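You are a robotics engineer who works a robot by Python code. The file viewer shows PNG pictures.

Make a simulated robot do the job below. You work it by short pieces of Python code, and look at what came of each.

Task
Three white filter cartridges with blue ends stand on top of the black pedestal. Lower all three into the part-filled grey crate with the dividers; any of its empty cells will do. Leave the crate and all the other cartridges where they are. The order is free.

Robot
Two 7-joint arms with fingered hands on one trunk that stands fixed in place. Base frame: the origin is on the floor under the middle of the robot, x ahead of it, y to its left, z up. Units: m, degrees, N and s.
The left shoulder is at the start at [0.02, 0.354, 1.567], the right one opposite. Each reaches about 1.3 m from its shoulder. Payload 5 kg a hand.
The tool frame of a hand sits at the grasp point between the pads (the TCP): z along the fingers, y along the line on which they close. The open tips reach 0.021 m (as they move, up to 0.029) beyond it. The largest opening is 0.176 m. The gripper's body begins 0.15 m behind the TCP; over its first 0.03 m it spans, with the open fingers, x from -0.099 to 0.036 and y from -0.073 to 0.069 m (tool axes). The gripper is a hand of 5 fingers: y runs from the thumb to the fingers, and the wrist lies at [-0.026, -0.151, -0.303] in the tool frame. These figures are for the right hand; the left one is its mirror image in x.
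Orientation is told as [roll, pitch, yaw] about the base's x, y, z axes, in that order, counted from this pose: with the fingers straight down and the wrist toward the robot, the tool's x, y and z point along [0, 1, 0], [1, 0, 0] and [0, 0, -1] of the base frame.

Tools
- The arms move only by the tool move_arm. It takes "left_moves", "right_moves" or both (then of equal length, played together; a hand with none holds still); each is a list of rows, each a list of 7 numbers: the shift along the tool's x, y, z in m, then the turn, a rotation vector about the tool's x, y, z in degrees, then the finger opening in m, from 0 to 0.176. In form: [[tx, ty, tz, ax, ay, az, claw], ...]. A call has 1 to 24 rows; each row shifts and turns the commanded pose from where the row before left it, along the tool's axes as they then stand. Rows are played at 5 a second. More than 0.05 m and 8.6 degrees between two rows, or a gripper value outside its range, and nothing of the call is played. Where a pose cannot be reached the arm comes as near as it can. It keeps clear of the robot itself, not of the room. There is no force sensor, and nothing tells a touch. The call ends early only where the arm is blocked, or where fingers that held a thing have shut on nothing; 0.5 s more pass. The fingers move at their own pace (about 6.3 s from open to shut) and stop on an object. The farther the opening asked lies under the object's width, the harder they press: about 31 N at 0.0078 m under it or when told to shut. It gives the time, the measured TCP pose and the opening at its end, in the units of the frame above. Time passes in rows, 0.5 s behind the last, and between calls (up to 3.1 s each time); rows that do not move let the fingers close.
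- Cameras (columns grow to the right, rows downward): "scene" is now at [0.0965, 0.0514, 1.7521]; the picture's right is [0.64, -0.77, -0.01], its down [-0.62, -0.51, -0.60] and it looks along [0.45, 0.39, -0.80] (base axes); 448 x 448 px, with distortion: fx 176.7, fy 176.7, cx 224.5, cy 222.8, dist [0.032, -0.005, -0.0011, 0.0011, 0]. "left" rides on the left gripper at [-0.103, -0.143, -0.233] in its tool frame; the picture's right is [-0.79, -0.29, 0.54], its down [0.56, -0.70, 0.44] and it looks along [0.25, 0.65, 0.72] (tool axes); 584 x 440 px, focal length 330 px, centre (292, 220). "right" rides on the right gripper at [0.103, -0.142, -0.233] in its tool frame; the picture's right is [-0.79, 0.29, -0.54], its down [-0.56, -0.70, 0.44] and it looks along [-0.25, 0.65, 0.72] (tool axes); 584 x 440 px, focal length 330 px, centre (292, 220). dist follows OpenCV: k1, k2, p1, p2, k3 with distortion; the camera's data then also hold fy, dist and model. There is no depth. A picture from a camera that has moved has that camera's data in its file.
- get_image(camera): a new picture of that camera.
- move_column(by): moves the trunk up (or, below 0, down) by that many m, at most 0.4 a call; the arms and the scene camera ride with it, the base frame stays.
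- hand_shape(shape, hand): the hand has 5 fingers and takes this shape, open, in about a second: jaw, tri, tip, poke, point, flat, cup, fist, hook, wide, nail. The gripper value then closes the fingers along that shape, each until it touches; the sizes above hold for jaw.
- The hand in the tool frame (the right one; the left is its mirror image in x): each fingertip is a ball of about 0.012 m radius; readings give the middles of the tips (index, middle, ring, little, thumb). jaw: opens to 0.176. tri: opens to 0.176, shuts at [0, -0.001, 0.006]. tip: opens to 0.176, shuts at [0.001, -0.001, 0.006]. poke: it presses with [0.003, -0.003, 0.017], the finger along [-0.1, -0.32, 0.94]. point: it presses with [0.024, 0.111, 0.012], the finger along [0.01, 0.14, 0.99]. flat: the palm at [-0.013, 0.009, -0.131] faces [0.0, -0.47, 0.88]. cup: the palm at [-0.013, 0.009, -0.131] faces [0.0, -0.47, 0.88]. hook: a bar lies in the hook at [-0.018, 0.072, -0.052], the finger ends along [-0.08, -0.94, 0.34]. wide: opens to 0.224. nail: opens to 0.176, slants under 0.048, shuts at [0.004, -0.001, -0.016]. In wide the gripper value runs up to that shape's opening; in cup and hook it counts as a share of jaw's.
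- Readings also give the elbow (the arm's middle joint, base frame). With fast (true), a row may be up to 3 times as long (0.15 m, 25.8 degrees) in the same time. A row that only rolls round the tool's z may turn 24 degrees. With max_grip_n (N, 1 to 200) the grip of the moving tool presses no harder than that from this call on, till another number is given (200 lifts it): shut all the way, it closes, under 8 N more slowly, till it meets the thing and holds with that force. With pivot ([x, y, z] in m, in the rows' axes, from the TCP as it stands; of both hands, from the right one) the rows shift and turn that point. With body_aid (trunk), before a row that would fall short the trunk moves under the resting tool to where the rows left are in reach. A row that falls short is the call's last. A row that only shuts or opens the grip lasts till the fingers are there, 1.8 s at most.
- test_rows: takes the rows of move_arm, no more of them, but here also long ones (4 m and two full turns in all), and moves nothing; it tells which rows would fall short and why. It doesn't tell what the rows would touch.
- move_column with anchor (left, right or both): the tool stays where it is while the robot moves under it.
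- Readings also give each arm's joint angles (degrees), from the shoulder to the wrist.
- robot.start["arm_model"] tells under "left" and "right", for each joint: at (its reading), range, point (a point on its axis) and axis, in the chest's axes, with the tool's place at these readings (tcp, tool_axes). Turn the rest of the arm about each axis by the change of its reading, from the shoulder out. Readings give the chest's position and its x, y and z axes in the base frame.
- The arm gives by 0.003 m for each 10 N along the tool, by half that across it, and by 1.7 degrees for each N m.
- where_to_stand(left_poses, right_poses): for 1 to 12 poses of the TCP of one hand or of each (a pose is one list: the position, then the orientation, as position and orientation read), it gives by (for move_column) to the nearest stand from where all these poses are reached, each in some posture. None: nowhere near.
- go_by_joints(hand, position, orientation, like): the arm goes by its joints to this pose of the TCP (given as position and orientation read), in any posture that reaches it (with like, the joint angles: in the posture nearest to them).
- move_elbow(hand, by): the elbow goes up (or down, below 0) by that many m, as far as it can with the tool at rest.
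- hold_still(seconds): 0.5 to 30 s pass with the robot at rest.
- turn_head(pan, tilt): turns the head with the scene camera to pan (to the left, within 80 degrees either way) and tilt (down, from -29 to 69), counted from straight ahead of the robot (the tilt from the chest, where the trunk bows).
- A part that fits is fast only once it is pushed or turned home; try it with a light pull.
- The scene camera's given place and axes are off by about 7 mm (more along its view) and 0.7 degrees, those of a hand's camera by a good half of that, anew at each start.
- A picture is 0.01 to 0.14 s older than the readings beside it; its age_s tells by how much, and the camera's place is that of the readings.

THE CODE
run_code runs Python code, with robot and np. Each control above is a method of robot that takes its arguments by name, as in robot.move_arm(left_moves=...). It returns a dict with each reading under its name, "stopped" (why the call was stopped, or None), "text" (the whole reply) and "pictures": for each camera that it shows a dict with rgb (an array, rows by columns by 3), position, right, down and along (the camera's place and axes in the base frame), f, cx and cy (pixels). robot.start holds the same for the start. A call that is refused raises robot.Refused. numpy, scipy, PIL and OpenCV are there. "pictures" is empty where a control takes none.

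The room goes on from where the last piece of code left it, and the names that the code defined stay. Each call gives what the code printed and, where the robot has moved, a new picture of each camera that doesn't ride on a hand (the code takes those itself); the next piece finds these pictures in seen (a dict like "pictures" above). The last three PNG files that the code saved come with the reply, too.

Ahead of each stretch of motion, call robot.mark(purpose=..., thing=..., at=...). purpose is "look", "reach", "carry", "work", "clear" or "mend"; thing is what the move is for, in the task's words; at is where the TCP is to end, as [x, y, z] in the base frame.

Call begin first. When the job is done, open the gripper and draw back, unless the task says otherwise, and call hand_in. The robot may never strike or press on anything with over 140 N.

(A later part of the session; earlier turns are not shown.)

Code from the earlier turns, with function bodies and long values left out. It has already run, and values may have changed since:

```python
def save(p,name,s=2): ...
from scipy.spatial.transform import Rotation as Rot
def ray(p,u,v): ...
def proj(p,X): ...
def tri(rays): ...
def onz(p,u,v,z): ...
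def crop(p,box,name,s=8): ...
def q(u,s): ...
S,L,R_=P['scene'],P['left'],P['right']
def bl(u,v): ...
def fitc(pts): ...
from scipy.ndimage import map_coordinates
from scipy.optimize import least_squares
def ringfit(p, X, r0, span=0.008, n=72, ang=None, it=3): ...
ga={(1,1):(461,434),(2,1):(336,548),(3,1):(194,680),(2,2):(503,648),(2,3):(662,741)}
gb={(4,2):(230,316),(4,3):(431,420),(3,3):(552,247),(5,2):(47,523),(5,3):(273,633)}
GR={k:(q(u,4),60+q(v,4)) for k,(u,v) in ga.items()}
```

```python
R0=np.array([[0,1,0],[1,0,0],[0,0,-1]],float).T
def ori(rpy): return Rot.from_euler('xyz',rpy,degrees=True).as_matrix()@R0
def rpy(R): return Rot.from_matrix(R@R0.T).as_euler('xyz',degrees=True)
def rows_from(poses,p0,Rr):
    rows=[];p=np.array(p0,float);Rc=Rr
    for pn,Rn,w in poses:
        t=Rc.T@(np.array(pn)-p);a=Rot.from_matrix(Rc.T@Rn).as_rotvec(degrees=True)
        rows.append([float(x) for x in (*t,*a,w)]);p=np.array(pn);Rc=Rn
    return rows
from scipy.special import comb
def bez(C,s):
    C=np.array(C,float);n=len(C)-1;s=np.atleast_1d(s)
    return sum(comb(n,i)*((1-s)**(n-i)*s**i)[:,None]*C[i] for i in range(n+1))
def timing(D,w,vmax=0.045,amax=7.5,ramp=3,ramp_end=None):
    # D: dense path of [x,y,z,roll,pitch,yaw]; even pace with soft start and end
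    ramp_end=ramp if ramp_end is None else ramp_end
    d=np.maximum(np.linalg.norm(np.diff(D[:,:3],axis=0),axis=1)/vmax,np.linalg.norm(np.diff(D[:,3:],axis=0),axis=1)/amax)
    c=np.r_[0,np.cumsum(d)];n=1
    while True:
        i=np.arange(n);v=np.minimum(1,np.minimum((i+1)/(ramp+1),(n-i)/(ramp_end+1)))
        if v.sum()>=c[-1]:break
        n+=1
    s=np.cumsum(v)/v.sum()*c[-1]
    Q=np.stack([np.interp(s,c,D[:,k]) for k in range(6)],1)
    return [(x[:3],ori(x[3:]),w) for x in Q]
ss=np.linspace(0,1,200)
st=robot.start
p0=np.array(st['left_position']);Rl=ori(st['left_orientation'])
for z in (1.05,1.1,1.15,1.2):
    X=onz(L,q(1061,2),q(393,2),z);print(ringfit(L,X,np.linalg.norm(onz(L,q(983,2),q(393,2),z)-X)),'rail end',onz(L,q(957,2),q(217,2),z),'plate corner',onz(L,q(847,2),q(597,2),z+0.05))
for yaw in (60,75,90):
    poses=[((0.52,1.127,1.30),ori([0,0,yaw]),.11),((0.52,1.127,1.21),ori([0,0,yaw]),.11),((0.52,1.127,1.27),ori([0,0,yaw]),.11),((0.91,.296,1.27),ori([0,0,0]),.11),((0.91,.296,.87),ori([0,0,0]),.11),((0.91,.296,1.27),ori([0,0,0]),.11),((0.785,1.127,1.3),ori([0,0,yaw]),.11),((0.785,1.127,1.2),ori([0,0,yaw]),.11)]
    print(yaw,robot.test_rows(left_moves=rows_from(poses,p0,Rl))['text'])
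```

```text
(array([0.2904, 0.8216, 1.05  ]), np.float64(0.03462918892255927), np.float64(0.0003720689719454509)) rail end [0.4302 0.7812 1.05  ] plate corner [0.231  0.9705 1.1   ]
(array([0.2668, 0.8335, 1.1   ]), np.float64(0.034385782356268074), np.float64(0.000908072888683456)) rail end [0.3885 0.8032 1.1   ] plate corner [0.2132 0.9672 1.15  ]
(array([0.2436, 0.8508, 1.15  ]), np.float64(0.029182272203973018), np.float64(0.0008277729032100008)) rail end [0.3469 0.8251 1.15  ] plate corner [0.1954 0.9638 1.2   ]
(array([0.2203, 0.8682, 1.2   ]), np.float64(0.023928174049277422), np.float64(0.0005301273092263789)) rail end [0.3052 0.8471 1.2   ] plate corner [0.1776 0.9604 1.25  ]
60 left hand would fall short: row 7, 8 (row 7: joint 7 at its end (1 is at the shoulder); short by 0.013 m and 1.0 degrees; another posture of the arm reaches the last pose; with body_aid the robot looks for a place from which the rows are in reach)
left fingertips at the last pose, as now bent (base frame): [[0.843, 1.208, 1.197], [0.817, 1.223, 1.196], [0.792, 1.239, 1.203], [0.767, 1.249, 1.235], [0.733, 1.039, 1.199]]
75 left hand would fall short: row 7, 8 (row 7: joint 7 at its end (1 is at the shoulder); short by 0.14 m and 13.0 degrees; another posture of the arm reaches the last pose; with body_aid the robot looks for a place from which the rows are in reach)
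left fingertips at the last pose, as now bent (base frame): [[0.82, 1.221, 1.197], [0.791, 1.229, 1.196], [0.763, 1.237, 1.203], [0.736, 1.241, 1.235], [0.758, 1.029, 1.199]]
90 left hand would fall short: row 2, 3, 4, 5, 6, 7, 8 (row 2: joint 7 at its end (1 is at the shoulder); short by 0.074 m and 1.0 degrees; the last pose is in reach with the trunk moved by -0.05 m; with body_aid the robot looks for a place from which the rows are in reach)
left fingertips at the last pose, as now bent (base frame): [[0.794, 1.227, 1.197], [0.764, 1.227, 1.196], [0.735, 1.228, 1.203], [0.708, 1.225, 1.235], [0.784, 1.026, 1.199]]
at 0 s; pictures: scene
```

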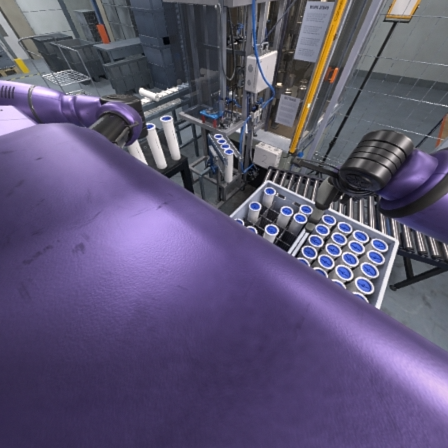

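```python
AM=st['arm_model']
def fk(qd,hand='left',rd=st):
    m=AM[hand];T=np.eye(4);pts=[]
    for i in range(7):
        a=np.array(m['axis'][i]);a/=np.linalg.norm(a);pt=np.array(m['point'][i])
        pts.append((T@np.r_[pt,1])[:3])
        Rm=Rot.from_rotvec(a*np.radians(qd[i]-m['at'][i])).as_matrix()
        A=np.eye(4);A[:3,:3]=Rm;A[:3,3]=pt-Rm@pt;T=T@A
    C=np.array(rd['chest axes']).T;c=np.array(rd['chest position'])
    return c+C@(T@np.r_[m['tcp'],1])[:3],C@T[:3,:3]@np.array(m['tool_axes']).T,c+np.array(pts)@C.T
print(fk(st['left_joint angles']))
def ik(p,Rr,q0,hand='left'):
    rg=np.array(AM[hand]['range'])
    q0=np.clip(q0,rg[:,0]+.5,rg[:,1]-.5)
    def f(x):
        a,b,_=fk(x,hand);return np.r_[(a-p)*1000,Rot.from_matrix(b@Rr.T).as_rotvec(degrees=True)*5,(x-q0)*0.02]
    s=least_squares(f,q0,bounds=(rg[:,0],rg[:,1]));return s.x,np.linalg.norm(s.fun[:6])
def track(qs,a,b,n=8):
    for t in np.linspace(0,1,n+1)[1:]:
        x=np.array(a)*(1-t)+np.array(b)*t;qs,e=ik(x[:3],ori([0,0,x[3]]),qs)
    return qs,e
for yaw in (30,45,60):
    qs=np.array(st['left_joint angles']);a=[*p0,0];print('yaw',yaw)
    for b in [(0.52,1.127,1.30,yaw),(0.52,1.127,1.21,yaw),(0.91,.296,1.27,0),(0.91,.296,.88,0),(0.785,1.127,1.3,yaw),(0.785,1.127,1.2,yaw),(0.72,.296,1.27,-45),(0.72,.296,.88,-45)]:
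        qs,e=track(qs,a,b);a=b;print(b,qs.round(0),round(e,1),fk(qs)[2][3].round(2))
```

```text
(array([0.2375, 1.0532, 1.1996]), array([[-0.0012,  0.9999,  0.0131],
       [ 1.    ,  0.0011,  0.0018],
       [ 0.0017,  0.0131, -0.9999]]), array([[0.0204, 0.2684, 1.5667],
       [0.0204, 0.3541, 1.5667],
       [0.1301, 0.4528, 1.5408],
       [0.3617, 0.7105, 1.4824],
       [0.2907, 0.8447, 1.4838],
       [0.0827, 1.0786, 1.5002],
       [0.1164, 1.0787, 1.4568]]))
yaw 30
(0.52, 1.127, 1.3, 30) [ 89.  28.  85.  76. 128.  85. 107.] 0.0 [0.44 0.62 1.56]
(0.52, 1.127, 1.21, 30) [ 83.  27.  91.  75. 132.  80. 104.] 0.0 [0.44 0.62 1.51]
(0.91, 0.296, 1.27, 0) [ 52. -23.  24.  88. 153.  94. 159.] 0.0 [0.41 0.17 1.31]
(0.91, 0.296, 0.88, 0) [ 34. -19.  27.  69. 162.  58. 160.] 0.0 [0.31 0.21 1.19]
(0.785, 1.127, 1.3, 30) [ 80.  41.  45.  26. 158.  70. 151.] 0.0 [0.38 0.7  1.53]
(0.785, 1.127, 1.2, 30) [ 72.  41.  49.  25. 161.  64. 150.] 0.0 [0.37 0.7  1.48]
(0.72, 0.296, 1.27, -45) [ 43. -23.  20. 108. 164. 115. 121.] 80.9 [0.36 0.17 1.25]
(0.72, 0.296, 0.88, -45) [ 45. -23.  61.  73. 164.  93.  92.] 69.8 [0.36 0.19 1.24]
yaw 45
(0.52, 1.127, 1.3, 45) [ 88.  23.  84.  80. 125.  77. 120.] 0.0 [0.46 0.58 1.55]
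(0.52, 1.127, 1.21, 45) [ 82.  23.  90.  80. 130.  72. 117.] 0.0 [0.46 0.58 1.51]
(0.91, 0.296, 1.27, 0) [ 52. -23.  24.  88. 153.  94. 159.] 0.0 [0.41 0.17 1.31]
(0.91, 0.296, 0.88, 0) [ 34. -19.  27.  69. 162.  58. 160.] 0.0 [0.31 0.21 1.19]
(0.785, 1.127, 1.3, 45) [ 74.  37.  40.  35. 155.  72. 169.] 0.0 [0.4  0.68 1.49]
(0.785, 1.127, 1.2, 45) [ 67.  37.  44.  34. 158.  65. 169.] 0.0 [0.39 0.67 1.44]
(0.72, 0.296, 1.27, -45) [ 43. -23.  20. 108. 164. 115. 121.] 80.9 [0.36 0.17 1.25]
(0.72, 0.296, 0.88, -45) [ 45. -23.  61.  73. 164.  93.  92.] 69.8 [0.36 0.19 1.24]
yaw 60
(0.52, 1.127, 1.3, 60) [ 87.  19.  83.  83. 119.  70. 135.] 0.0 [0.48 0.55 1.55]
(0.52, 1.127, 1.21, 60) [ 81.  19.  89.  83. 124.  65. 134.] 0.0 [0.48 0.55 1.5 ]
(0.91, 0.296, 1.27, 0) [ 52. -23.  24.  88. 153.  94. 159.] 0.0 [0.41 0.17 1.31]
(0.91, 0.296, 0.88, 0) [ 34. -19.  27.  69. 162.  58. 160.] 0.0 [0.31 0.21 1.19]
(0.785, 1.127, 1.3, 60) [ 94.  25.  92.  40.  90.  53. 172.] 7.1 [0.45 0.6  1.59]
(0.785, 1.127, 1.2, 60) [ 88.  26.  99.  39.  90.  46. 172.] 6.5 [0.45 0.61 1.55]
(0.72, 0.296, 1.27, -45) [131. -23. 147. 108.  98.  65.  59.] 16.2 [0.39 0.18 1.85]
(0.72, 0.296, 0.88, -45) [ 93. -21. 147.  91. 128.  58.  38.] 0.0 [0.5  0.2  1.56]
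at 0 s; pictures: none, as the robot has not moved
```

```python
from scipy.optimize import minimize
import time
rg=np.array(AM['left']['range'])
m=AM['left'];AX=np.array(m['axis']);AX/=np.linalg.norm(AX,axis=1)[:,None];PT=np.array(m['point']);AT=np.array(m['at'])
KK=[np.array([[0,-a[2],a[1]],[a[2],0,-a[0]],[-a[1],a[0],0]]) for a in AX];K2=[k@k for k in KK]
Cc=np.array(st['chest axes']).T;cc=np.array(st['chest position']);TA=np.array(m['tool_axes']).T;TC=np.array(m['tcp'])
def fkf(qd):
    Rm=np.eye(3);t=np.zeros(3)
    for i in range(7):
        a=np.radians(qd[i]-AT[i]);A=np.eye(3)+np.sin(a)*KK[i]+(1-np.cos(a))*K2[i]
        t=t+Rm@(PT[i]-A@PT[i]);Rm=Rm@A
    return cc+Cc@(Rm@TC+t),Cc@Rm@TA
def margin(p,Rr,q0=np.array([50,-15,20,80,155,85,150.])):
    def eq(x):
        a,b=fkf(x[:7]*50);E=b@Rr.T;return np.r_[(a-p)*5,E[2,1]-E[1,2],E[0,2]-E[2,0],E[1,0]-E[0,1]]
    s=minimize(lambda x:-x[7],np.r_[q0/50,0],constraints=[{'type':'eq','fun':eq},{'type':'ineq','fun':lambda x:np.r_[x[:7]-rg[:,0]/50-x[7],rg[:,1]/50-x[:7]-x[7]]}],method='SLSQP')
    return s.x[7]*50,s.x[:7]*50
t0=time.time()
for cell in [(1.0,.296),(.91,.296),(.817,.296),(.724,.296),(1.0,.206),(.817,.206),(.631,.206),(.817,.116),(.724,.116)]:
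    print(cell,[(yaw,[round(margin(np.array([*cell,z]),ori([0,0,yaw]))[0]) for z in (1.23,.88)]) for yaw in (-90,-60,-45,-20,0,20,45)])
print(time.time()-t0)
```

```text
(1.0, 0.296) [(-90, [-47251947, -55026591852329856]), (-60, [12, -23333190287691]), (-45, [7, -6104518087228521]), (-20, [4, 8]), (0, [6, 8]), (20, [-6, -9]), (45, [-36, -65])]
(0.91, 0.296) [(-90, [-294403483177, -1582180629510]), (-60, [3, 9]), (-45, [1, 4]), (-20, [1, -1]), (0, [5, 3]), (20, [-5, -7]), (45, [-25, -44])]
(0.817, 0.296) [(-90, [-598304448316, -623]), (-60, [-2, 0]), (-45, [-2, -3]), (-20, [-1, -5]), (0, [4, 0]), (20, [-4, -7]), (45, [-21, -28])]
(0.724, 0.296) [(-90, [-72478, -107497334702885]), (-60, [-10, -5]), (-45, [-6, -8]), (-20, [-2, -9]), (0, [3, -3]), (20, [-3, -6]), (45, [-18, -26])]
(1.0, 0.206) [(-90, [-331, -334510210016077]), (-60, [7, -40704734111219136]), (-45, [3, -2881450362125034]), (-20, [2, 5]), (0, [1, 2]), (20, [-12, -26]), (45, [-45, -2386886539206402])]
(0.817, 0.206) [(-90, [-52444981386543, -6965702036652263]), (-60, [-5, -4]), (-45, [-5, -7]), (-20, [-2, -5]), (0, [1, 2]), (20, [-10, -13]), (45, [-28, -44])]
(0.631, 0.206) [(-90, [-11045603377705, -3049466806064]), (-60, [-15, -12]), (-45, [-10, -14]), (-20, [-2, -11]), (0, [1, 0]), (20, [-7, -12]), (45, [-23, -34])]
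(0.817, 0.116) [(-90, [-334, -405550768198]), (-60, [-8, -7]), (-45, [-7, -8]), (-20, [-2, -4]), (0, [-4, -4]), (20, [-16, -20]), (45, [-37, -58])]
(0.724, 0.116) [(-90, [-28617327887638, -6970336028507]), (-60, [-10, -11]), (-45, [-8, -11]), (-20, [-2, -6]), (0, [-4, -4]), (20, [-14, -19]), (45, [-33, -51])]
4.585588216781616
at 0 s; pictures: none, as the robot has not moved
```

```python
qf=np.array([50,20,20,80,-20,-85,-20.])
for cell in [(.91,.296),(.817,.296),(.724,.296),(.817,.206),(.631,.206),(.724,.116)]:
    print(cell,[(yaw,[round(margin(np.array([*cell,z]),ori([0,0,yaw]),qf)[0]) for z in (1.23,.88)]) for yaw in (-90,-60,-45,-20,0,20,45)])
for cell in [(.52,1.127),(.652,1.127),(.785,1.127)]:
    print(cell,[(yaw,[round(margin(np.array([*cell,z]),ori([0,0,yaw]),qf)[0]) for z in (1.3,1.2)]) for yaw in (30,45,60,75,90)])
print(margin(np.array([.52,1.127,1.33]),ori([0,0,60]),qf),margin(np.array([.817,.296,1.23]),ori([0,0,0]),qf))
robot.mark(purpose='reach',thing='first filter cartridge on the pedestal',at=[0.52,1.127,1.21])
r=robot.hand_shape(shape='tri',hand='left');print(r['text'])
p=robot.get_image(camera='left')['pictures']['left'];save(p,'left.png')
```

```text
(0.91, 0.296) [(-90, [-1185713510630, -479316]), (-60, [-8203843164668, -1108967610039]), (-45, [-2663649879619062, -99]), (-20, [59, 55]), (0, [19, 54]), (20, [17, 50]), (45, [12, 42])]
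(0.817, 0.296) [(-90, [-160971371831, -226178007487498]), (-60, [-65699223132130, -275590256481]), (-45, [51, -51874072651139]), (-20, [9, 61]), (0, [11, 58]), (20, [11, 40]), (45, [8, 29])]
(0.724, 0.296) [(-90, [7678, -40717901036]), (-60, [-4615834948558, -7662961537358]), (-45, [35, -411044709642]), (-20, [2, 46]), (0, [6, 44]), (20, [6, 36]), (45, [4, 26])]
(0.817, 0.206) [(-90, [-4528562621640, -114998198642]), (-60, [-12660133791285, -3530448343467]), (-45, [50, -3166562894848420]), (-20, [11, 57]), (0, [12, 54]), (20, [10, 38]), (45, [5, 26])]
(0.631, 0.206) [(-90, [-1122301545585, -302468519413]), (-60, [-7339472849164, -1644227772768]), (-45, [-166, -2328018777877]), (-20, [-18, 35]), (0, [2, 34]), (20, [-77, 31]), (45, [-74, 21])]
(0.724, 0.116) [(-90, [-6817301523694, -2835142173267]), (-60, [-423853939683, -4042195]), (-45, [36, 4]), (-20, [6, 50]), (0, [-24, 49]), (20, [4, 30]), (45, [-1, 19])]
(0.52, 1.127) [(30, [43, 48]), (45, [47, 47]), (60, [43, 43]), (75, [41, 41]), (90, [41, 41])]
(0.652, 1.127) [(30, [50, 57]), (45, [46, 46]), (60, [44, 45]), (75, [44, 44]), (90, [43, 44])]
(0.785, 1.127) [(30, [24, 23]), (45, [33, 32]), (60, [34, 33]), (75, [29, 28]), (90, [-1128574145776377, -28658])]
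(np.float64(42.791579482961), array([ 87.8805,  19.7916,  80.4347,  82.328 , -61.7079, -72.2084,
       -43.4302])) (np.float64(11.412659988770345), array([  37.8749,  -11.5873,    6.258 ,  104.3382,  -11.9493, -103.5873,
         -9.0796]))
time_s: 0.9
left_position: [0.2536, 1.0535, 1.1975]
left_orientation: [0.3, 0.2, 0.2]
left_gripper_width: 0.1738
left_shape: tri
left_fingertips: [[-0.0156, 0.0989, 0.0058], [0.0155, 0.1002, 0.0068], [0.0438, -0.0129, -0.0941], [0.0647, -0.0154, -0.0981], [-0.0005, -0.1015, 0.0038]]
left_joint angles: [76.9, 41.1, 95.7, 90.4, 130.8, 116.5, 56.6]
left_elbow: [0.363, 0.7106, 1.4833]
right_position: [0.6614, 0.049, 1.2344]
right_orientation: [0.0, 0.0, 0.0]
right_gripper_width: 0.1754
right_shape: jaw
right_fingertips: [[0.0112, 0.1002, 0.0052], [-0.0185, 0.1002, 0.0073], [-0.0478, 0.1012, 0.0007], [-0.0748, 0.0972, -0.0315], [-0.0005, -0.1014, 0.0035]]
right_joint angles: [75.9, 13.0, -78.9, 111.6, 41.1, -103.4, 87.3]
right_elbow: [0.5025, -0.4315, 1.4569]
trunk travel left (down, up): [-0.725, 0.076]
chest position: [0.0224, -0.0, 1.5663]
chest axes: [[0.9999, -0.0001, -0.0152], [0.0001, 1.0, 0.0], [0.0152, 0.0, 0.9999]]
head pan, tilt: [40.0, 52.7]
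at 1 s; pictures: scene, left.png
```

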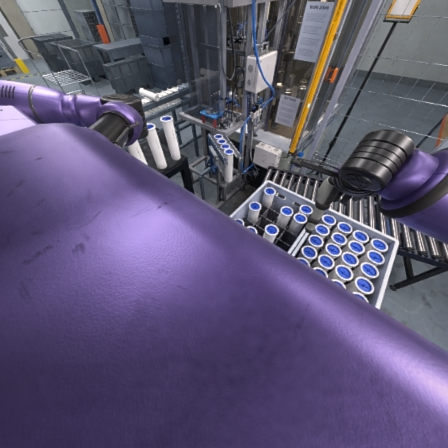

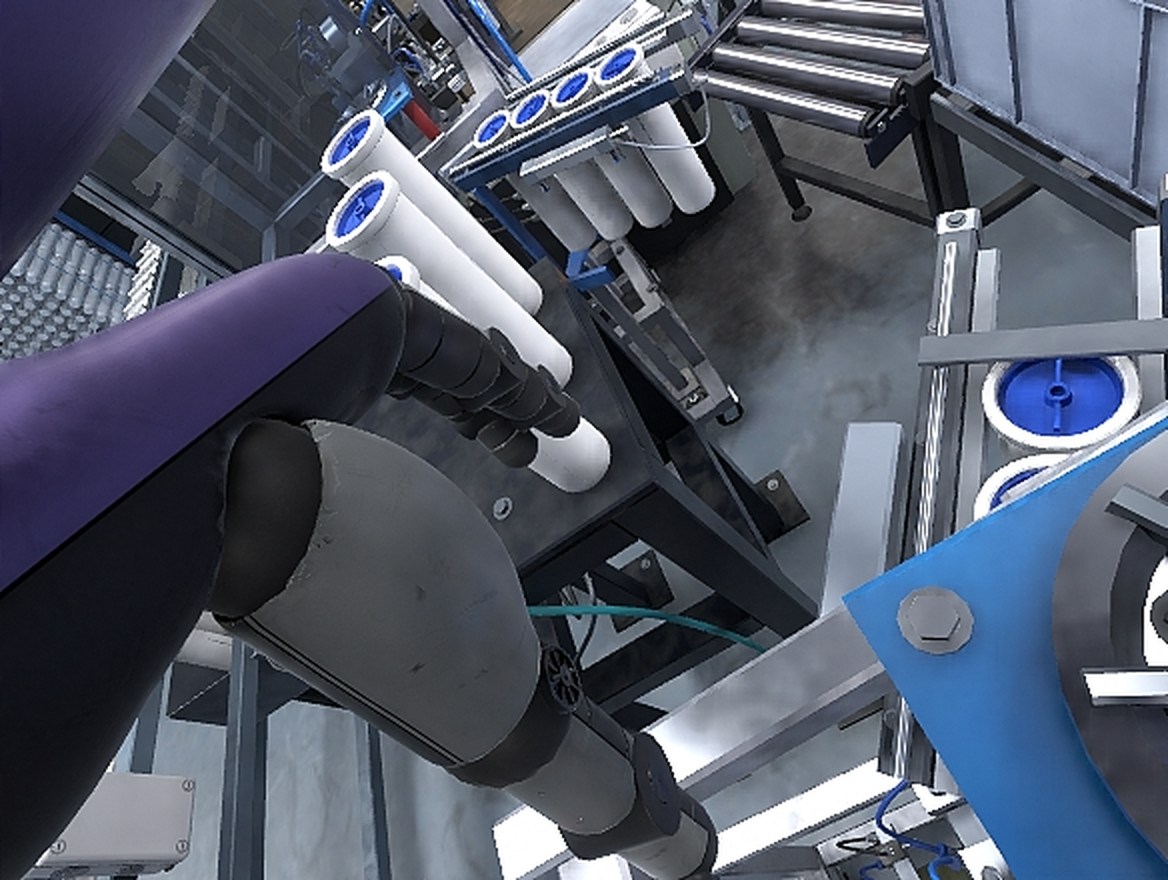

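```python
cur=r
qa=np.array(cur['left_joint angles'])
def show(qa,qb):
    pa=fkf(qa)[0];pb=fkf(qb)[0];u=(pb-pa)/max(np.linalg.norm(pb-pa),1e-6)
    for t in np.linspace(0,1,11):
        qq=qa*(1-t)+qb*t;p,Rr,J=fk(qq);d=p-pa;d=d-u*np.clip(d@u,0,np.linalg.norm(pb-pa))
        print(round(t,1),p.round(2),'dev',np.linalg.norm(d).round(2),'thumb',(p+Rr@[0,-.11,.01]).round(2),'fing',(p+Rr@[0,.12,.01]).round(2),'cam',(p+Rr@[-.103,-.143,-.233]).round(2),'elb',J[3].round(2))
qb,e=ik(np.array([.52,1.127,1.33]),ori([0,0,70]),np.array([88,20,80,82,-62,-72,-43.]));print(qb,e)
show(qa,qb)
qb,e=ik(np.array([.52,1.127,1.33]),ori([0,0,70]),np.array([120,30,125,82,-80,-40,-43.]));print(qb,e)
show(qa,qb)
p0=np.array(cur['left_position']);Rl=ori(cur['left_orientation'])
for cell,yaw in [((.817,.296),0),((.91,.296),0),((.91,.296),-38),((.817,.296),-50),((.724,.296),-35),((.817,.206),-90),((.817,.206),-70),((1.0,.296),-55)]:
    poses=[((0.52,1.127,1.30),ori([0,0,60]),.11),((0.52,1.127,1.21),ori([0,0,60]),.11),((*cell,1.24),ori([0,0,yaw]),.11),((*cell,1.05),ori([0,0,yaw]),.11),((*cell,.88),ori([0,0,yaw]),.11)]
    print(cell,yaw,robot.test_rows(left_moves=rows_from(poses,p0,Rl))['text'].split('\n')[0])
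```

```text
[ 86.5541  17.9347  79.1862  82.547  -66.4676 -69.144  -31.2964] 0.0018729036063376966
0.0 [0.24 1.05 1.2 ] dev 0.0 thumb [0.13 1.05 1.19] fing [0.36 1.05 1.19] cam [0.09 0.95 1.43] elb [0.36 0.71 1.48]
0.1 [0.13 1.08 1.17] dev 0.12 thumb [0.02 1.08 1.21] fing [0.23 1.08 1.11] cam [0.09 0.96 1.43] elb [0.38 0.7  1.49]
0.2 [0.01 1.11 1.22] dev 0.24 thumb [-0.06  1.13  1.3 ] fing [0.07 1.1  1.11] cam [0.07 0.97 1.46] elb [0.39 0.68 1.49]
0.3 [-0.06  1.17  1.33] dev 0.35 thumb [-0.08  1.19  1.43] fing [-0.06  1.15  1.21] cam [0.07 1.   1.53] elb [0.41 0.66 1.5 ]
0.4 [-0.05  1.24  1.47] dev 0.44 thumb [-0.01  1.27  1.57] fing [-0.11  1.22  1.37] cam [0.1  1.03 1.6 ] elb [0.42 0.65 1.5 ]
0.5 [0.05 1.32 1.59] dev 0.5 thumb [0.14 1.33 1.65] fing [-0.06  1.32  1.53] cam [0.18 1.07 1.67] elb [0.43 0.63 1.51]
0.6 [0.21 1.37 1.64] dev 0.49 thumb [0.32 1.36 1.65] fing [0.09 1.4  1.63] cam [0.3  1.1  1.71] elb [0.44 0.61 1.51]
0.7 [0.37 1.38 1.61] dev 0.4 thumb [0.47 1.33 1.57] fing [0.28 1.45 1.65] cam [0.41 1.1  1.69] elb [0.46 0.6  1.52]
0.8 [0.5  1.33 1.52] dev 0.28 thumb [0.55 1.26 1.46] fing [0.45 1.43 1.57] cam [0.51 1.07 1.65] elb [0.47 0.58 1.53]
0.9 [0.55 1.25 1.41] dev 0.15 thumb [0.55 1.15 1.36] fing [0.55 1.36 1.44] cam [0.56 1.02 1.6 ] elb [0.48 0.56 1.54]
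1.0 [0.52 1.13 1.33] dev 0.0 thumb [0.48 1.02 1.32] fing [0.56 1.24 1.32] cam [0.57 0.96 1.56] elb [0.48 0.54 1.55]
[116.2201  19.0153 105.1157  82.549  -96.8494 -39.0723 -36.6678] 0.004633830389945072
0.0 [0.24 1.05 1.2 ] dev 0.0 thumb [0.13 1.05 1.19] fing [0.36 1.05 1.19] cam [0.09 0.95 1.43] elb [0.36 0.71 1.48]
0.1 [0.15 1.04 1.16] dev 0.1 thumb [0.04 1.05 1.19] fing [0.26 1.03 1.1 ] cam [0.09 0.95 1.43] elb [0.38 0.7  1.5 ]
0.2 [0.05 1.04 1.17] dev 0.19 thumb [-0.03  1.07  1.24] fing [0.12 1.01 1.08] cam [0.08 0.96 1.45] elb [0.4  0.68 1.53]
0.3 [-0.03  1.07  1.23] dev 0.27 thumb [-0.06  1.13  1.32] fing [-0.    1.01  1.13] cam [0.08 0.99 1.49] elb [0.41 0.67 1.55]
0.4 [-0.05  1.14  1.32] dev 0.32 thumb [-0.03  1.22  1.41] fing [-0.08  1.08  1.23] cam [0.1  1.04 1.55] elb [0.42 0.65 1.58]
0.5 [0.01 1.24 1.41] dev 0.36 thumb [0.08 1.3  1.46] fing [-0.08  1.19  1.34] cam [0.17 1.1  1.6 ] elb [0.43 0.64 1.61]
0.6 [0.12 1.32 1.45] dev 0.38 thumb [0.23 1.35 1.47] fing [0.01 1.31 1.43] cam [0.27 1.14 1.63] elb [0.44 0.62 1.64]
0.7 [0.28 1.36 1.46] dev 0.34 thumb [0.38 1.33 1.43] fing [0.17 1.4  1.47] cam [0.39 1.15 1.63] elb [0.44 0.6  1.67]
0.8 [0.42 1.33 1.42] dev 0.24 thumb [0.49 1.25 1.38] fing [0.35 1.42 1.45] cam [0.49 1.11 1.6 ] elb [0.44 0.59 1.7 ]
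0.9 [0.51 1.24 1.37] dev 0.12 thumb [0.52 1.14 1.33] fing [0.49 1.36 1.39] cam [0.56 1.04 1.57] elb [0.44 0.57 1.73]
1.0 [0.52 1.13 1.33] dev 0.0 thumb [0.48 1.02 1.32] fing [0.56 1.24 1.32] cam [0.57 0.96 1.56] elb [0.44 0.55 1.76]
(0.817, 0.296) 0 left hand would fall short: row 3, 4, 5 (row 3: the arm would meet the robot's body; short by 0.238 m and 16.0 degrees; another posture of the arm reaches the last pose; with body_aid the robot looks for a place from which the rows are in reach)
(0.91, 0.296) 0 left hand would fall short: row 4, 5 (row 4: the arm would meet the robot's body; short by 0.054 m and 0.0 degrees; another posture of the arm reaches the last pose; with body_aid the robot looks for a place from which the rows are in reach)
(0.91, 0.296) -38 every row is in reach
(0.817, 0.296) -50 left hand would fall short: row 3, 4 (row 3: the arm would meet the robot's body; short by 0.046 m and 6.0 degrees; another posture of the arm reaches the last pose; with body_aid the robot looks for a place from which the rows are in reach)
(0.724, 0.296) -35 left hand would fall short: row 3, 4, 5 (row 3: the arm would meet the robot's body; short by 0.138 m and 16.0 degrees; another posture of the arm reaches the last pose; with body_aid the robot looks for a place from which the rows are in reach)
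(0.817, 0.206) -90 left hand would fall short: row 3, 4 (row 3: the arm would meet the robot's body; short by 0.045 m and 7.0 degrees; another posture of the arm reaches the last pose; with body_aid the robot looks for a place from which the rows are in reach)
(0.817, 0.206) -70 left hand would fall short: row 3, 4, 5 (row 3: the arm would meet the robot's body; short by 0.129 m and 17.0 degrees; another posture of the arm reaches the last pose; with body_aid the robot looks for a place from which the rows are in reach)
(1.0, 0.296) -55 left hand would fall short: row 5 (row 5: joint 5 at its end (1 is at the shoulder); short by 0.072 m and 0.0 degrees; the last pose is in reach with the trunk moved by -0.1 m; with body_aid the robot looks for a place from which the rows are in reach)
at 1 s; pictures: scene
```

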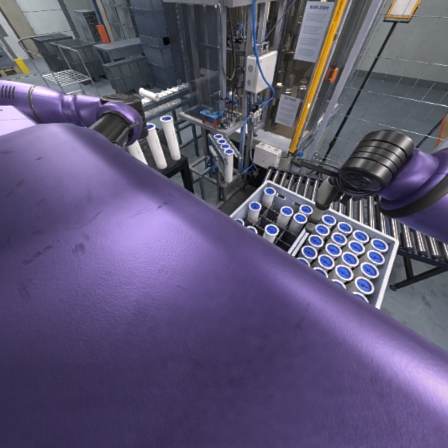

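```python
HP=np.array([[0,-.085,.015],[0,.095,.015],[-.13,-.16,-.233],[.1,.06,-.1],[.1,-.07,-.15],[0,-.1,-.1]])
def devs(qa,qb,n=13):
    pa=fkf(qa)[0];pb=fkf(qb)[0];Ln=max(np.linalg.norm(pb-pa),1e-6);u=(pb-pa)/Ln;D=[];Z=[];Ps=[]
    for t in np.linspace(0,1,n):
        p,Rr=fkf(qa*(1-t)+qb*t);d=p-pa;D.append(np.linalg.norm(d-u*np.clip(d@u,0,Ln)));Z.append((p+HP@Rr.T)[:,2].min());Ps.append(p)
    Ps=np.array(Ps)
    return max(D),min(Z),np.linalg.norm(np.diff(Ps,axis=0),axis=1).sum(),min(pa[2],pb[2])-Ps[:,2].min()
res=[]
for pos in [(0.33,1.1,1.40),(0.33,1.17,1.42),(0.40,1.12,1.40)]:
  for yaw in (70,90,110,125):
    for pit in (-15,-30,-45):
        qs=qa.copy()
        for t in np.linspace(0,1,6)[1:]:
            qs,e=ik(p0*(1-t)+np.array(pos)*t,ori([0,pit*t,yaw*t]),qs)
        for pit2,yaw2 in ((0,75),(-20,75)):
            qb,e2=ik(np.array([.50,1.11,1.35]),ori([0,pit2,yaw2]),np.array([95,18,88,82,-70,-60,-35.]))
            res.append((devs(qs,qb),pos,yaw,pit,pit2,qs.round(0),qb.round(0),round(e,1)))
res.sort(key=lambda x:x[0][0])
for x in res[:40]: print(np.round(x[0],2),*x[1:])
```

```text
[0.28 1.31 1.07 0.  ] (0.33, 1.17, 1.42) 90 -45 -20 [ 81.   5.  89. 116. 164.  34. 113.] [ 85.   5.  84. 103. -51. -50. -44.] 0.0
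[0.3  1.3  1.25 0.02] (0.33, 1.17, 1.42) 70 -45 -20 [114.  20.  99. 117. 164.  61.  70.] [ 85.   5.  84. 103. -51. -50. -44.] 29.9
[0.3  1.31 1.07 0.  ] (0.33, 1.1, 1.4) 90 -45 -20 [ 76.  -3.  89. 124. 164.  35. 117.] [ 85.   5.  84. 103. -51. -50. -44.] 0.0
[0.3  1.31 1.09 0.  ] (0.33, 1.17, 1.42) 90 -30 -20 [ 97.   9.  89. 111. 136.  36. 121.] [ 85.   5.  84. 103. -51. -50. -44.] 0.0
[0.31 1.31 1.38 0.02] (0.33, 1.17, 1.42) 70 -45 0 [114.  20.  99. 117. 164.  61.  70.] [ 95.  14.  84.  87. -77. -62. -30.] 29.9
[0.31 1.31 1.01 0.  ] (0.4, 1.12, 1.4) 90 -45 -20 [ 74.  -3.  85. 116. 152.  28. 131.] [ 85.   5.  84. 103. -51. -50. -44.] 0.0
[0.31 1.31 0.95 0.  ] (0.4, 1.12, 1.4) 125 -15 -20 [110.   5.  98. 107.  90.  21. 172.] [ 85.   5.  84. 103. -51. -50. -44.] 103.2
[0.32 1.31 1.03 0.  ] (0.4, 1.12, 1.4) 90 -30 -20 [100.   1.  95. 112. 136.  26. 121.] [ 85.   5.  84. 103. -51. -50. -44.] 0.0
[0.32 1.31 1.02 0.  ] (0.33, 1.17, 1.42) 125 -15 -20 [104.  12.  89. 103.  90.  32. 172.] [ 85.   5.  84. 103. -51. -50. -44.] 85.6
[0.32 1.31 1.1  0.  ] (0.33, 1.1, 1.4) 90 -30 -20 [ 97.   2.  92. 120. 142.  36. 115.] [ 85.   5.  84. 103. -51. -50. -44.] 0.0
[0.32 1.31 1.05 0.  ] (0.33, 1.17, 1.42) 110 -15 -20 [ 97.  13.  83.  98.  90.  43. 172.] [ 85.   5.  84. 103. -51. -50. -44.] 20.4
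[0.33 1.33 1.19 0.  ] (0.33, 1.17, 1.42) 90 -45 0 [ 81.   5.  89. 116. 164.  34. 113.] [ 95.  14.  84.  87. -77. -62. -30.] 0.0
[0.33 1.31 1.24 0.  ] (0.33, 1.17, 1.42) 70 -30 -20 [ 95.  18.  87. 113. 149.  63. 101.] [ 85.   5.  84. 103. -51. -50. -44.] 0.0
[0.33 1.31 1.01 0.  ] (0.4, 1.12, 1.4) 110 -15 -20 [ 99.   5.  88. 102.  90.  37. 172.] [ 85.   5.  84. 103. -51. -50. -44.] 39.9
[0.33 1.31 1.01 0.  ] (0.33, 1.17, 1.42) 110 -30 -20 [119.  10. 108. 102. 137.  -9. 111.] [ 85.   5.  84. 103. -51. -50. -44.] 0.0
[0.33 1.31 0.98 0.  ] (0.4, 1.12, 1.4) 110 -30 -20 [118.   5. 113. 101. 141. -16. 111.] [ 85.   5.  84. 103. -51. -50. -44.] 0.0
[0.33 1.31 1.01 0.  ] (0.33, 1.1, 1.4) 125 -15 -20 [104.   5.  91. 111.  90.  30. 172.] [ 85.   5.  84. 103. -51. -50. -44.] 78.5
[0.33 1.31 1.   0.  ] (0.33, 1.17, 1.42) 110 -45 -20 [ 94.   3.  98. 105. 164.  -3. 105.] [ 85.   5.  84. 103. -51. -50. -44.] 0.0
[0.34 1.31 1.25 0.01] (0.33, 1.1, 1.4) 70 -30 -20 [ 95.  11.  90. 123. 152.  65.  98.] [ 85.   5.  84. 103. -51. -50. -44.] 0.0
[0.34 1.31 1.04 0.  ] (0.33, 1.1, 1.4) 110 -15 -20 [ 96.   6.  84. 107.  90.  42. 172.] [ 85.   5.  84. 103. -51. -50. -44.] 13.5
[0.34 1.31 0.98 0.  ] (0.33, 1.1, 1.4) 110 -45 -20 [ 92.  -5.  99. 113. 164.  -2. 108.] [ 85.   5.  84. 103. -51. -50. -44.] 0.0
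[0.34 1.33 1.36 0.  ] (0.33, 1.17, 1.42) 70 -30 0 [ 95.  18.  87. 113. 149.  63. 101.] [ 95.  14.  84.  87. -77. -62. -30.] 0.0
[0.34 1.31 1.   0.  ] (0.33, 1.1, 1.4) 110 -30 -20 [116.   2. 108. 111. 140.  -5. 113.] [ 85.   5.  84. 103. -51. -50. -44.] 0.0
[0.34 1.31 0.98 0.  ] (0.4, 1.12, 1.4) 110 -45 -20 [ 94.  -4. 101. 103. 164. -11. 106.] [ 85.   5.  84. 103. -51. -50. -44.] 0.0
[0.34 1.33 1.12 0.  ] (0.4, 1.12, 1.4) 90 -45 0 [ 74.  -3.  85. 116. 152.  28. 131.] [ 95.  14.  84.  87. -77. -62. -30.] 0.0
[0.35 1.33 1.18 0.  ] (0.33, 1.1, 1.4) 90 -45 0 [ 76.  -3.  89. 124. 164.  35. 117.] [ 95.  14.  84.  87. -77. -62. -30.] 0.0
[0.35 1.31 1.19 0.  ] (0.4, 1.12, 1.4) 70 -30 -20 [ 95.   8.  90. 116. 150.  56. 103.] [ 85.   5.  84. 103. -51. -50. -44.] 0.0
[0.35 1.33 1.21 0.  ] (0.33, 1.17, 1.42) 90 -30 0 [ 97.   9.  89. 111. 136.  36. 121.] [ 95.  14.  84.  87. -77. -62. -30.] 0.0
[0.35 1.31 1.17 0.  ] (0.33, 1.17, 1.42) 90 -15 -20 [ 88.  17.  76. 102. 115.  59. 147.] [ 85.   5.  84. 103. -51. -50. -44.] 0.0
[0.36 1.31 1.24 0.  ] (0.33, 1.1, 1.4) 70 -45 -20 [ 51.   9.  74. 127. 164.  66. 141.] [ 85.   5.  84. 103. -51. -50. -44.] 37.4
[0.36 1.31 1.25 0.  ] (0.33, 1.17, 1.42) 70 -15 -20 [ 92.  23.  78. 103. 130.  71. 120.] [ 85.   5.  84. 103. -51. -50. -44.] 0.0
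[0.36 1.31 1.37 0.  ] (0.33, 1.1, 1.4) 70 -30 0 [ 95.  11.  90. 123. 152.  65.  98.] [ 95.  14.  84.  87. -77. -62. -30.] 0.0
[0.36 1.33 1.16 0.  ] (0.4, 1.12, 1.4) 90 -30 0 [100.   1.  95. 112. 136.  26. 121.] [ 95.  14.  84.  87. -77. -62. -30.] 0.0
[0.36 1.31 1.17 0.  ] (0.33, 1.1, 1.4) 90 -15 -20 [ 88.   9.  78. 112. 116.  58. 143.] [ 85.   5.  84. 103. -51. -50. -44.] 0.0
[0.36 1.31 1.02 0.  ] (0.4, 1.12, 1.4) 125 -30 -20 [123.  12. 123.  89. 139. -42. 114.] [ 85.   5.  84. 103. -51. -50. -44.] 0.0
[0.36 1.33 1.34 0.  ] (0.33, 1.1, 1.4) 70 -45 0 [ 51.   9.  74. 127. 164.  66. 141.] [ 95.  14.  84.  87. -77. -62. -30.] 37.4
[0.36 1.32 1.31 0.  ] (0.4, 1.12, 1.4) 70 -30 0 [ 95.   8.  90. 116. 150.  56. 103.] [ 95.  14.  84.  87. -77. -62. -30.] 0.0
[0.37 1.33 1.06 0.  ] (0.4, 1.12, 1.4) 125 -15 0 [110.   5.  98. 107.  90.  21. 172.] [ 95.  14.  84.  87. -77. -62. -30.] 103.2
[0.37 1.31 1.13 0.  ] (0.4, 1.12, 1.4) 90 -15 -20 [ 87.   9.  78. 103. 111.  55. 154.] [ 85.   5.  84. 103. -51. -50. -44.] 0.0
[0.37 1.33 1.13 0.  ] (0.33, 1.17, 1.42) 125 -15 0 [104.  12.  89. 103.  90.  32. 172.] [ 95.  14.  84.  87. -77. -62. -30.] 85.6
at 1 s; pictures: none, as the robot has not moved
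```

```python
pg=np.array([.52,1.127,1.30]);Rg=ori([0,0,75])
def ang(A,B): return np.degrees(np.arccos(np.clip((np.trace(A.T@B)-1)/2,-1,1)))
def cost(x,verbose=False):
    q1,q2=x[:7]*50,x[7:]*50
    d,zm,ln,sink=devs(q1,q2,11);p1,R1=fkf(q1);p2,R2=fkf(q2)
    c=np.linalg.norm(p1-p0)+ln+np.linalg.norm(p2-pg)+0.002*(ang(Rl,R1)+ang(R2,Rg))
    c+=0.004*(np.linalg.norm((q1-qa)[:4])+np.linalg.norm((q2-q1)[:4])+np.linalg.norm((q2-np.array([86,18,79,82,-66,-69,-31]))[:4]))
    c+=300*max(0,d-0.165)**2+300*max(0,1.33-zm)**2+300*max(0,sink-0.02)**2
    if verbose: print(q1.round(0),p1,rpy(R1).round(0),'\n',q2.round(0),p2,rpy(R2).round(0),d,zm,ln,sink,c)
    return c
lo=np.r_[rg[:,0]+8,rg[:,0]+8];hi=np.r_[rg[:,1]-8,rg[:,1]-8];lo[5]=22;hi[12]=-22
for x0 in ([90,15,90,110,120,25,60,90,10,88,105,-50,-25,-40],[100,20,100,100,70,30,20,100,15,95,100,-10,-30,-20]):
    s=minimize(cost,np.array(x0)/50,bounds=list(zip(lo/50,hi/50)),method='L-BFGS-B',options={'maxiter':150});cost(s.x,True)
    show(s.x[:7]*50,s.x[7:]*50)
```

```text
[ 95.   6.  98.  99.  92.  22. -22.] [0.3577 1.2012 1.4175] [-109.   75.  164.] 
 [ 95.   6.  98.  99. -17. -22. -94.] [0.4838 1.1952 1.3904] [ 18. -38.  68.] 0.08406480229264975 1.3269703195146072 0.24475903296357032 0.0 1.2716554393515267
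0.0 [0.36 1.2  1.42] dev 0.0 thumb [0.38 1.2  1.52] fing [0.33 1.22 1.3 ] cam [0.3  0.95 1.56] elb [0.51 0.44 1.6 ]
0.1 [0.35 1.21 1.44] dev 0.03 thumb [0.41 1.21 1.54] fing [0.29 1.23 1.34] cam [0.32 0.96 1.6 ] elb [0.51 0.44 1.6 ]
0.2 [0.36 1.22 1.46] dev 0.05 thumb [0.44 1.21 1.53] fing [0.27 1.24 1.38] cam [0.36 0.97 1.63] elb [0.51 0.44 1.6 ]
0.3 [0.37 1.22 1.48] dev 0.07 thumb [0.48 1.2  1.52] fing [0.27 1.26 1.43] cam [0.4  0.98 1.64] elb [0.51 0.44 1.6 ]
0.4 [0.39 1.22 1.49] dev 0.08 thumb [0.5 1.2 1.5] fing [0.28 1.27 1.47] cam [0.44 0.98 1.64] elb [0.51 0.44 1.6 ]
0.5 [0.42 1.23 1.49] dev 0.08 thumb [0.52 1.19 1.47] fing [0.31 1.29 1.5 ] cam [0.49 0.98 1.63] elb [0.51 0.44 1.6 ]
0.6 [0.44 1.23 1.48] dev 0.08 thumb [0.52 1.18 1.43] fing [0.35 1.3  1.52] cam [0.52 0.98 1.61] elb [0.51 0.44 1.6 ]
0.7 [0.46 1.22 1.46] dev 0.07 thumb [0.52 1.16 1.4 ] fing [0.39 1.3  1.53] cam [0.55 0.97 1.57] elb [0.51 0.44 1.6 ]
0.8 [0.47 1.22 1.44] dev 0.05 thumb [0.5  1.15 1.36] fing [0.44 1.31 1.52] cam [0.57 0.96 1.53] elb [0.51 0.44 1.6 ]
0.9 [0.48 1.21 1.42] dev 0.03 thumb [0.48 1.13 1.34] fing [0.48 1.3  1.49] cam [0.57 0.94 1.49] elb [0.51 0.44 1.6 ]
1.0 [0.48 1.2  1.39] dev 0.0 thumb [0.45 1.12 1.32] fing [0.52 1.29 1.46] cam [0.55 0.92 1.45] elb [0.51 0.44 1.6 ]
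[ 99.   3. 103.  97.  36.  23.  41.] [0.3212 1.1466 1.4178] [-121.   77.  170.] 
 [  98.    6.  103.  100.    6.  -22. -125.] [0.488  1.1921 1.392 ] [ 25. -40.  62.] 0.056386824986949705 1.3269320491097685 0.22804116277973802 0.0 1.2600290007269168
0.0 [0.32 1.15 1.42] dev 0.0 thumb [0.34 1.15 1.53] fing [0.29 1.16 1.3 ] cam [0.34 0.89 1.55] elb [0.51 0.42 1.64]
0.1 [0.35 1.17 1.44] dev 0.03 thumb [0.4  1.18 1.54] fing [0.29 1.19 1.33] cam [0.35 0.92 1.58] elb [0.51 0.42 1.63]
0.2 [0.38 1.19 1.45] dev 0.05 thumb [0.45 1.19 1.53] fing [0.3  1.21 1.36] cam [0.38 0.94 1.61] elb [0.51 0.42 1.63]
0.3 [0.41 1.2  1.45] dev 0.06 thumb [0.5  1.19 1.51] fing [0.31 1.23 1.39] cam [0.42 0.96 1.63] elb [0.51 0.43 1.63]
0.4 [0.44 1.2  1.45] dev 0.06 thumb [0.54 1.18 1.47] fing [0.33 1.25 1.42] cam [0.46 0.97 1.63] elb [0.51 0.43 1.63]
0.5 [0.46 1.2  1.44] dev 0.05 thumb [0.56 1.16 1.43] fing [0.36 1.27 1.44] cam [0.51 0.97 1.62] elb [0.51 0.43 1.63]
0.6 [0.48 1.2  1.43] dev 0.04 thumb [0.56 1.15 1.39] fing [0.39 1.28 1.46] cam [0.55 0.97 1.59] elb [0.51 0.43 1.63]
0.7 [0.49 1.2  1.42] dev 0.03 thumb [0.55 1.13 1.36] fing [0.43 1.29 1.47] cam [0.57 0.95 1.55] elb [0.51 0.43 1.63]
0.8 [0.49 1.2  1.41] dev 0.01 thumb [0.52 1.12 1.33] fing [0.46 1.29 1.47] cam [0.58 0.94 1.51] elb [0.51 0.43 1.63]
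0.9 [0.49 1.19 1.4 ] dev 0.01 thumb [0.49 1.12 1.31] fing [0.5  1.29 1.47] cam [0.58 0.92 1.47] elb [0.51 0.44 1.63]
1.0 [0.49 1.19 1.39] dev 0.0 thumb [0.45 1.12 1.31] fing [0.53 1.28 1.46] cam [0.55 0.91 1.43] elb [0.51 0.44 1.63]
at 1 s; pictures: none, as the robot has not moved
```

```python
pv=np.array([.515,1.125,1.325]);Rv=ori([0,0,70])
def cost2(x,verbose=False):
    q1,q2=x[:7]*50,x[7:]*50
    d,zm,ln,sink=devs(q1,q2,13);p1,R1=fkf(q1);p2,R2=fkf(q2)
    c=np.linalg.norm(p1-p0)+ln+2000*np.sum((p2-pv)**2)+30*np.sum((R2-Rv)**2)
    c+=0.004*(np.linalg.norm((q1-qa)[:4])+np.linalg.norm((q2-q1)[:4]))+0.003*(np.linalg.norm((q1-qa)[4:])+np.linalg.norm((q2-q1)[4:]))
    c+=300*max(0,d-0.13)**2+300*max(0,1.305-zm)**2+300*max(0,sink-0.005)**2+100*max(0,p1[1]-1.17)**2
    if verbose: print(q1.round(0),p1,rpy(R1).round(0),'\n',q2.round(0),p2,rpy(R2).round(0),d,zm,ln,sink,c,ang(Rl,R1))
    return c
lo[5]=30
s=minimize(cost2,np.array([95,6,98,99,70,30,0,88,18,80,83,-62,-68,-35])/50,bounds=list(zip(lo/50,hi/50)),method='SLSQP',options={'maxiter':300});cost2(s.x,True)
q1,q2=s.x[:7]*50,s.x[7:]*50
show(q1,q2);print();show(qa,q1)
```

```text
[113.  12. 121.  95. -44.  30.  -8.] [0.3727 1.1592 1.3378] [-46. -17. 161.] 
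 [ 122.   20.  110.   84. -102.  -33.  -37.] [0.5148 1.1248 1.3249] [-0. -0. 70.] 0.0743217249768583 1.303151074258446 0.24739338714919476 0.0 1.644870251112739 156.0702832196135
0.0 [0.37 1.16 1.34] dev 0.0 thumb [0.47 1.13 1.3 ] fing [0.26 1.2  1.37] cam [0.54 1.   1.52] elb [0.47 0.49 1.73]
0.1 [0.41 1.18 1.34] dev 0.03 thumb [0.5  1.14 1.3 ] fing [0.31 1.24 1.37] cam [0.56 1.01 1.53] elb [0.47 0.49 1.74]
0.2 [0.44 1.19 1.35] dev 0.05 thumb [0.53 1.13 1.3 ] fing [0.36 1.27 1.38] cam [0.57 1.01 1.53] elb [0.46 0.5  1.75]
0.3 [0.47 1.2  1.35] dev 0.07 thumb [0.54 1.13 1.3 ] fing [0.4  1.29 1.38] cam [0.59 1.01 1.54] elb [0.46 0.51 1.75]
0.4 [0.5  1.2  1.35] dev 0.07 thumb [0.55 1.12 1.3 ] fing [0.44 1.3  1.38] cam [0.59 1.   1.54] elb [0.45 0.52 1.76]
0.5 [0.52 1.2  1.35] dev 0.07 thumb [0.56 1.1  1.3 ] fing [0.48 1.31 1.38] cam [0.6  1.   1.54] elb [0.45 0.52 1.77]
0.6 [0.53 1.19 1.34] dev 0.07 thumb [0.56 1.09 1.3 ] fing [0.51 1.3  1.37] cam [0.6  0.99 1.55] elb [0.44 0.53 1.77]
0.7 [0.54 1.18 1.34] dev 0.06 thumb [0.55 1.07 1.3 ] fing [0.53 1.3  1.36] cam [0.6  0.98 1.55] elb [0.43 0.54 1.78]
0.8 [0.54 1.16 1.33] dev 0.04 thumb [0.53 1.06 1.3 ] fing [0.55 1.28 1.34] cam [0.59 0.97 1.55] elb [0.43 0.55 1.78]
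0.9 [0.53 1.14 1.33] dev 0.02 thumb [0.51 1.04 1.31] fing [0.56 1.26 1.33] cam [0.58 0.96 1.55] elb [0.42 0.55 1.79]
1.0 [0.51 1.12 1.32] dev 0.0 thumb [0.48 1.02 1.31] fing [0.56 1.24 1.32] cam [0.56 0.95 1.56] elb [0.42 0.56 1.79]

0.0 [0.24 1.05 1.2 ] dev 0.0 thumb [0.13 1.05 1.19] fing [0.36 1.05 1.19] cam [0.09 0.95 1.43] elb [0.36 0.71 1.48]
0.1 [0.2  1.01 1.15] dev 0.07 thumb [0.09 1.02 1.17] fing [0.31 1.   1.12] cam [0.1  0.93 1.42] elb [0.38 0.69 1.5 ]
0.2 [0.15 0.97 1.13] dev 0.14 thumb [0.05 0.99 1.17] fing [0.25 0.94 1.07] cam [0.11 0.92 1.42] elb [0.4  0.67 1.52]
0.3 [0.1  0.94 1.14] dev 0.19 thumb [0.02 0.98 1.19] fing [0.18 0.88 1.06] cam [0.12 0.92 1.43] elb [0.42 0.65 1.54]
0.4 [0.06 0.93 1.16] dev 0.22 thumb [0.   1.   1.22] fing [0.11 0.85 1.08] cam [0.13 0.93 1.45] elb [0.44 0.63 1.56]
0.5 [0.04 0.95 1.2 ] dev 0.23 thumb [0.02 1.04 1.26] fing [0.04 0.85 1.13] cam [0.15 0.95 1.47] elb [0.45 0.61 1.59]
0.6 [0.04 0.99 1.25] dev 0.21 thumb [0.06 1.09 1.29] fing [-0.    0.89  1.19] cam [0.19 0.98 1.49] elb [0.46 0.58 1.62]
0.7 [0.08 1.05 1.29] dev 0.18 thumb [0.14 1.14 1.31] fing [-0.    0.97  1.25] cam [0.26 1.02 1.51] elb [0.47 0.56 1.65]
0.8 [0.15 1.11 1.32] dev 0.15 thumb [0.24 1.17 1.32] fing [0.04 1.06 1.3 ] cam [0.34 1.04 1.52] elb [0.47 0.54 1.67]
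0.9 [0.25 1.15 1.33] dev 0.09 thumb [0.36 1.17 1.31] fing [0.13 1.15 1.34] cam [0.44 1.03 1.53] elb [0.47 0.51 1.7 ]
1.0 [0.37 1.16 1.34] dev 0.0 thumb [0.47 1.13 1.3 ] fing [0.26 1.2  1.37] cam [0.54 1.   1.52] elb [0.47 0.49 1.73]
at 1 s; pictures: none, as the robot has not moved
```

```python
def elb(qd): return fk(qd)[2][3]
off=p0-fkf(qa)[0];Roff=Rl@fkf(qa)[1].T
def arc(wend,pend,ez,n=60):
    out=[];x=qa[:4].copy()
    C=[p0,p0+[0,0,.12],np.array(pend)-[.05,.04,0],pend]
    for t in np.linspace(0,1,n):
        w=qa[4:]*(1-t)+np.array(wend)*t;pt=bez(C,t)[0]
        f=lambda y:np.r_[fkf(np.r_[y,w])[0]+off*(1-t)-pt,elb(np.r_[y,w])[2]-(1.483*(1-t)+ez*t)]
        x=least_squares(f,x).x;qq=np.r_[x,w]
        out.append((pt,Rot.from_rotvec(Rot.from_matrix(Roff).as_rotvec()*(1-t)).as_matrix()@fkf(qq)[1],qq))
    return out
from scipy.spatial.transform import Slerp
def timing2(Ps,Rs,w,vmax=0.045,amax=8.2,ramp=2,ramp_end=2):
    Ps=np.array(Ps);d=np.array([max(np.linalg.norm(Ps[i+1]-Ps[i])/vmax,ang(Rs[i],Rs[i+1])/amax,1e-6) for i in range(len(Ps)-1)])
    c=np.r_[0,np.cumsum(d)];n=1
    while True:
        i=np.arange(n);v=np.minimum(1,np.minimum((i+1)/(ramp+1),(n-i)/(ramp_end+1)))
        if v.sum()>=c[-1]:break
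        n+=1
    s=np.minimum(np.cumsum(v)/v.sum()*c[-1],c[-1]);sl=Slerp(c,Rot.from_matrix(np.array(Rs)))
    return [(np.array([np.interp(x,c,Ps[:,k]) for k in range(3)]),sl(x).as_matrix(),w) for x in s]
A=arc((15,38,5),(.34,1.13,1.42),1.62)
for a in A[::6]+[A[-1]]: print(a[0].round(2),rpy(a[1]).round(0),a[2].round(0),'low',(a[0]+HP@a[1].T)[:,2].min().round(2),'fing',(a[0]+a[1]@[0,.1,.01]).round(2))
poses1=timing2([a[0] for a in A],[a[1] for a in A],0.115);print(len(poses1))
rows1=rows_from(poses1,p0,Rl)
print(robot.test_rows(left_moves=rows1)['text'])
for g in ([88,18,80,83,-62,-68,-35],[105,18,95,83,-80,-50,-35],[120,20,110,84,-100,-35,-35]):
    qb,e=ik(pv,Rv,np.array(g,float));print(qb.round(0),elb(qb),devs(A[-1][2],qb))
```

```text
[0.25 1.05 1.2 ] [0. 0. 0.] [ 77.  41.  96.  90. 131. 116.  57.] low 1.18 fing [0.35 1.05 1.19]
[0.25 1.05 1.23] [ 7. 17. -5.] [ 80.  33.  86.  93. 119. 109.  51.] low 1.19 fing [0.35 1.05 1.2 ]
[0.26 1.06 1.27] [ 10.  32. -12.] [ 82.  27.  81.  93. 107. 101.  46.] low 1.21 fing [0.34 1.04 1.21]
[0.26 1.06 1.3 ] [  9.  45. -22.] [84. 21. 79. 91. 95. 93. 41.] low 1.22 fing [0.32 1.04 1.22]
[0.27 1.07 1.33] [  1.  57. -38.] [86. 17. 80. 89. 84. 85. 36.] low 1.24 fing [0.31 1.04 1.24]
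[0.28 1.08 1.36] [-18.  65. -65.] [88. 13. 83. 88. 72. 77. 30.] low 1.26 fing [0.29 1.05 1.26]
[0.29 1.09 1.38] [ -47.   66. -102.] [90.  9. 86. 87. 60. 69. 25.] low 1.29 fing [0.27 1.05 1.28]
[0.3 1.1 1.4] [ -68.   58. -131.] [92.  6. 91. 88. 48. 61. 20.] low 1.31 fing [0.26 1.07 1.31]
[0.31 1.11 1.41] [ -77.   47. -148.] [94.  4. 95. 89. 37. 53. 15.] low 1.32 fing [0.25 1.08 1.33]
[0.33 1.12 1.42] [ -79.   35. -160.] [ 96.   3. 100.  91.  25.  45.   9.] low 1.32 fing [0.25 1.1  1.36]
[0.34 1.13 1.42] [ -78.   24. -169.] [ 97.   2. 103.  94.  15.  38.   5.] low 1.33 fing [0.25 1.12 1.38]
22
every row is in reach
left fingertips at the last pose, as now bent (base frame): [[0.243, 1.12, 1.391], [0.256, 1.117, 1.364], [0.38, 1.035, 1.405], [0.392, 1.028, 1.389], [0.429, 1.152, 1.461]]
[ 86.  18.  80.  83. -66. -69. -32.] [0.4846 0.54   1.5438] (np.float64(0.22998324675715956), np.float64(1.3099993053835488), np.float64(0.5830234809938875), np.float64(0.0))
[104.  17.  95.  83. -82. -52. -38.] [0.4746 0.534  1.6757] (np.float64(0.19964646876785824), np.float64(1.3099994793854777), np.float64(0.5142677136136186), np.float64(0.0))
[ 120.   20.  109.   84. -101.  -35.  -37.] [0.4218 0.5582 1.7854] (np.float64(0.17093308139350663), np.float64(1.3099994859177382), np.float64(0.45131208737899775), np.float64(0.0))
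at 1 s; pictures: scene
```

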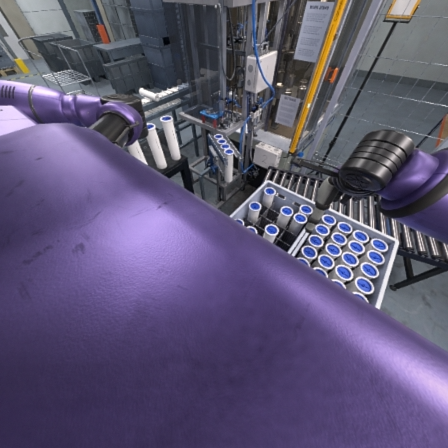

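```python
def brief(r):
    print('stopped',r['stopped'],'t',r['time_s'])
    for k in ['left_position','left_orientation','left_gripper_width','left_fingertips','left_joint angles','left_elbow','right_position','chest position']: print(k,r[k])
    ex=[l for l in r['text'].split('\n') if not l.startswith(('time_s','left_','right_','trunk','chest','head'))]
    if ex: print(ex)
LOG=[]
def snap(c,name=None,s=2):
    r=robot.get_image(camera=c);p=r['pictures'][c];p['cam']=c;p['rd']=cur;LOG.append(p)
    save(p,name or c+'.png',s);return p
robot.mark(purpose='reach',thing='first filter cartridge on the pedestal',at=[0.52,1.127,1.21])
cur=robot.move_arm(left_moves=rows1);brief(cur)
L1=snap('left');S1=snap('scene',s=3)
```

```text
stopped None t 6.5
left_position [0.3385, 1.1293, 1.4213]
left_orientation [-77.8, 24.6, -168.7]
left_gripper_width 0.1153
left_fingertips [[-0.0146, 0.07, 0.0064], [0.0163, 0.0696, 0.0068], [0.0421, -0.0116, -0.0969], [0.0642, -0.0136, -0.1082], [-0.0002, -0.071, 0.0056]]
left_joint angles [53.2, 9.4, 59.8, 96.7, 84.0, 74.4, -34.8]
left_elbow [0.4231, 0.4674, 1.2905]
right_position [0.6613, 0.0492, 1.2344]
chest position [0.0225, 0.0002, 1.5666]
["left joints allow a turn about the tool's z of: [120.0, -140.0]"]
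at 6 s; pictures: scene, left.png, scene.png
```

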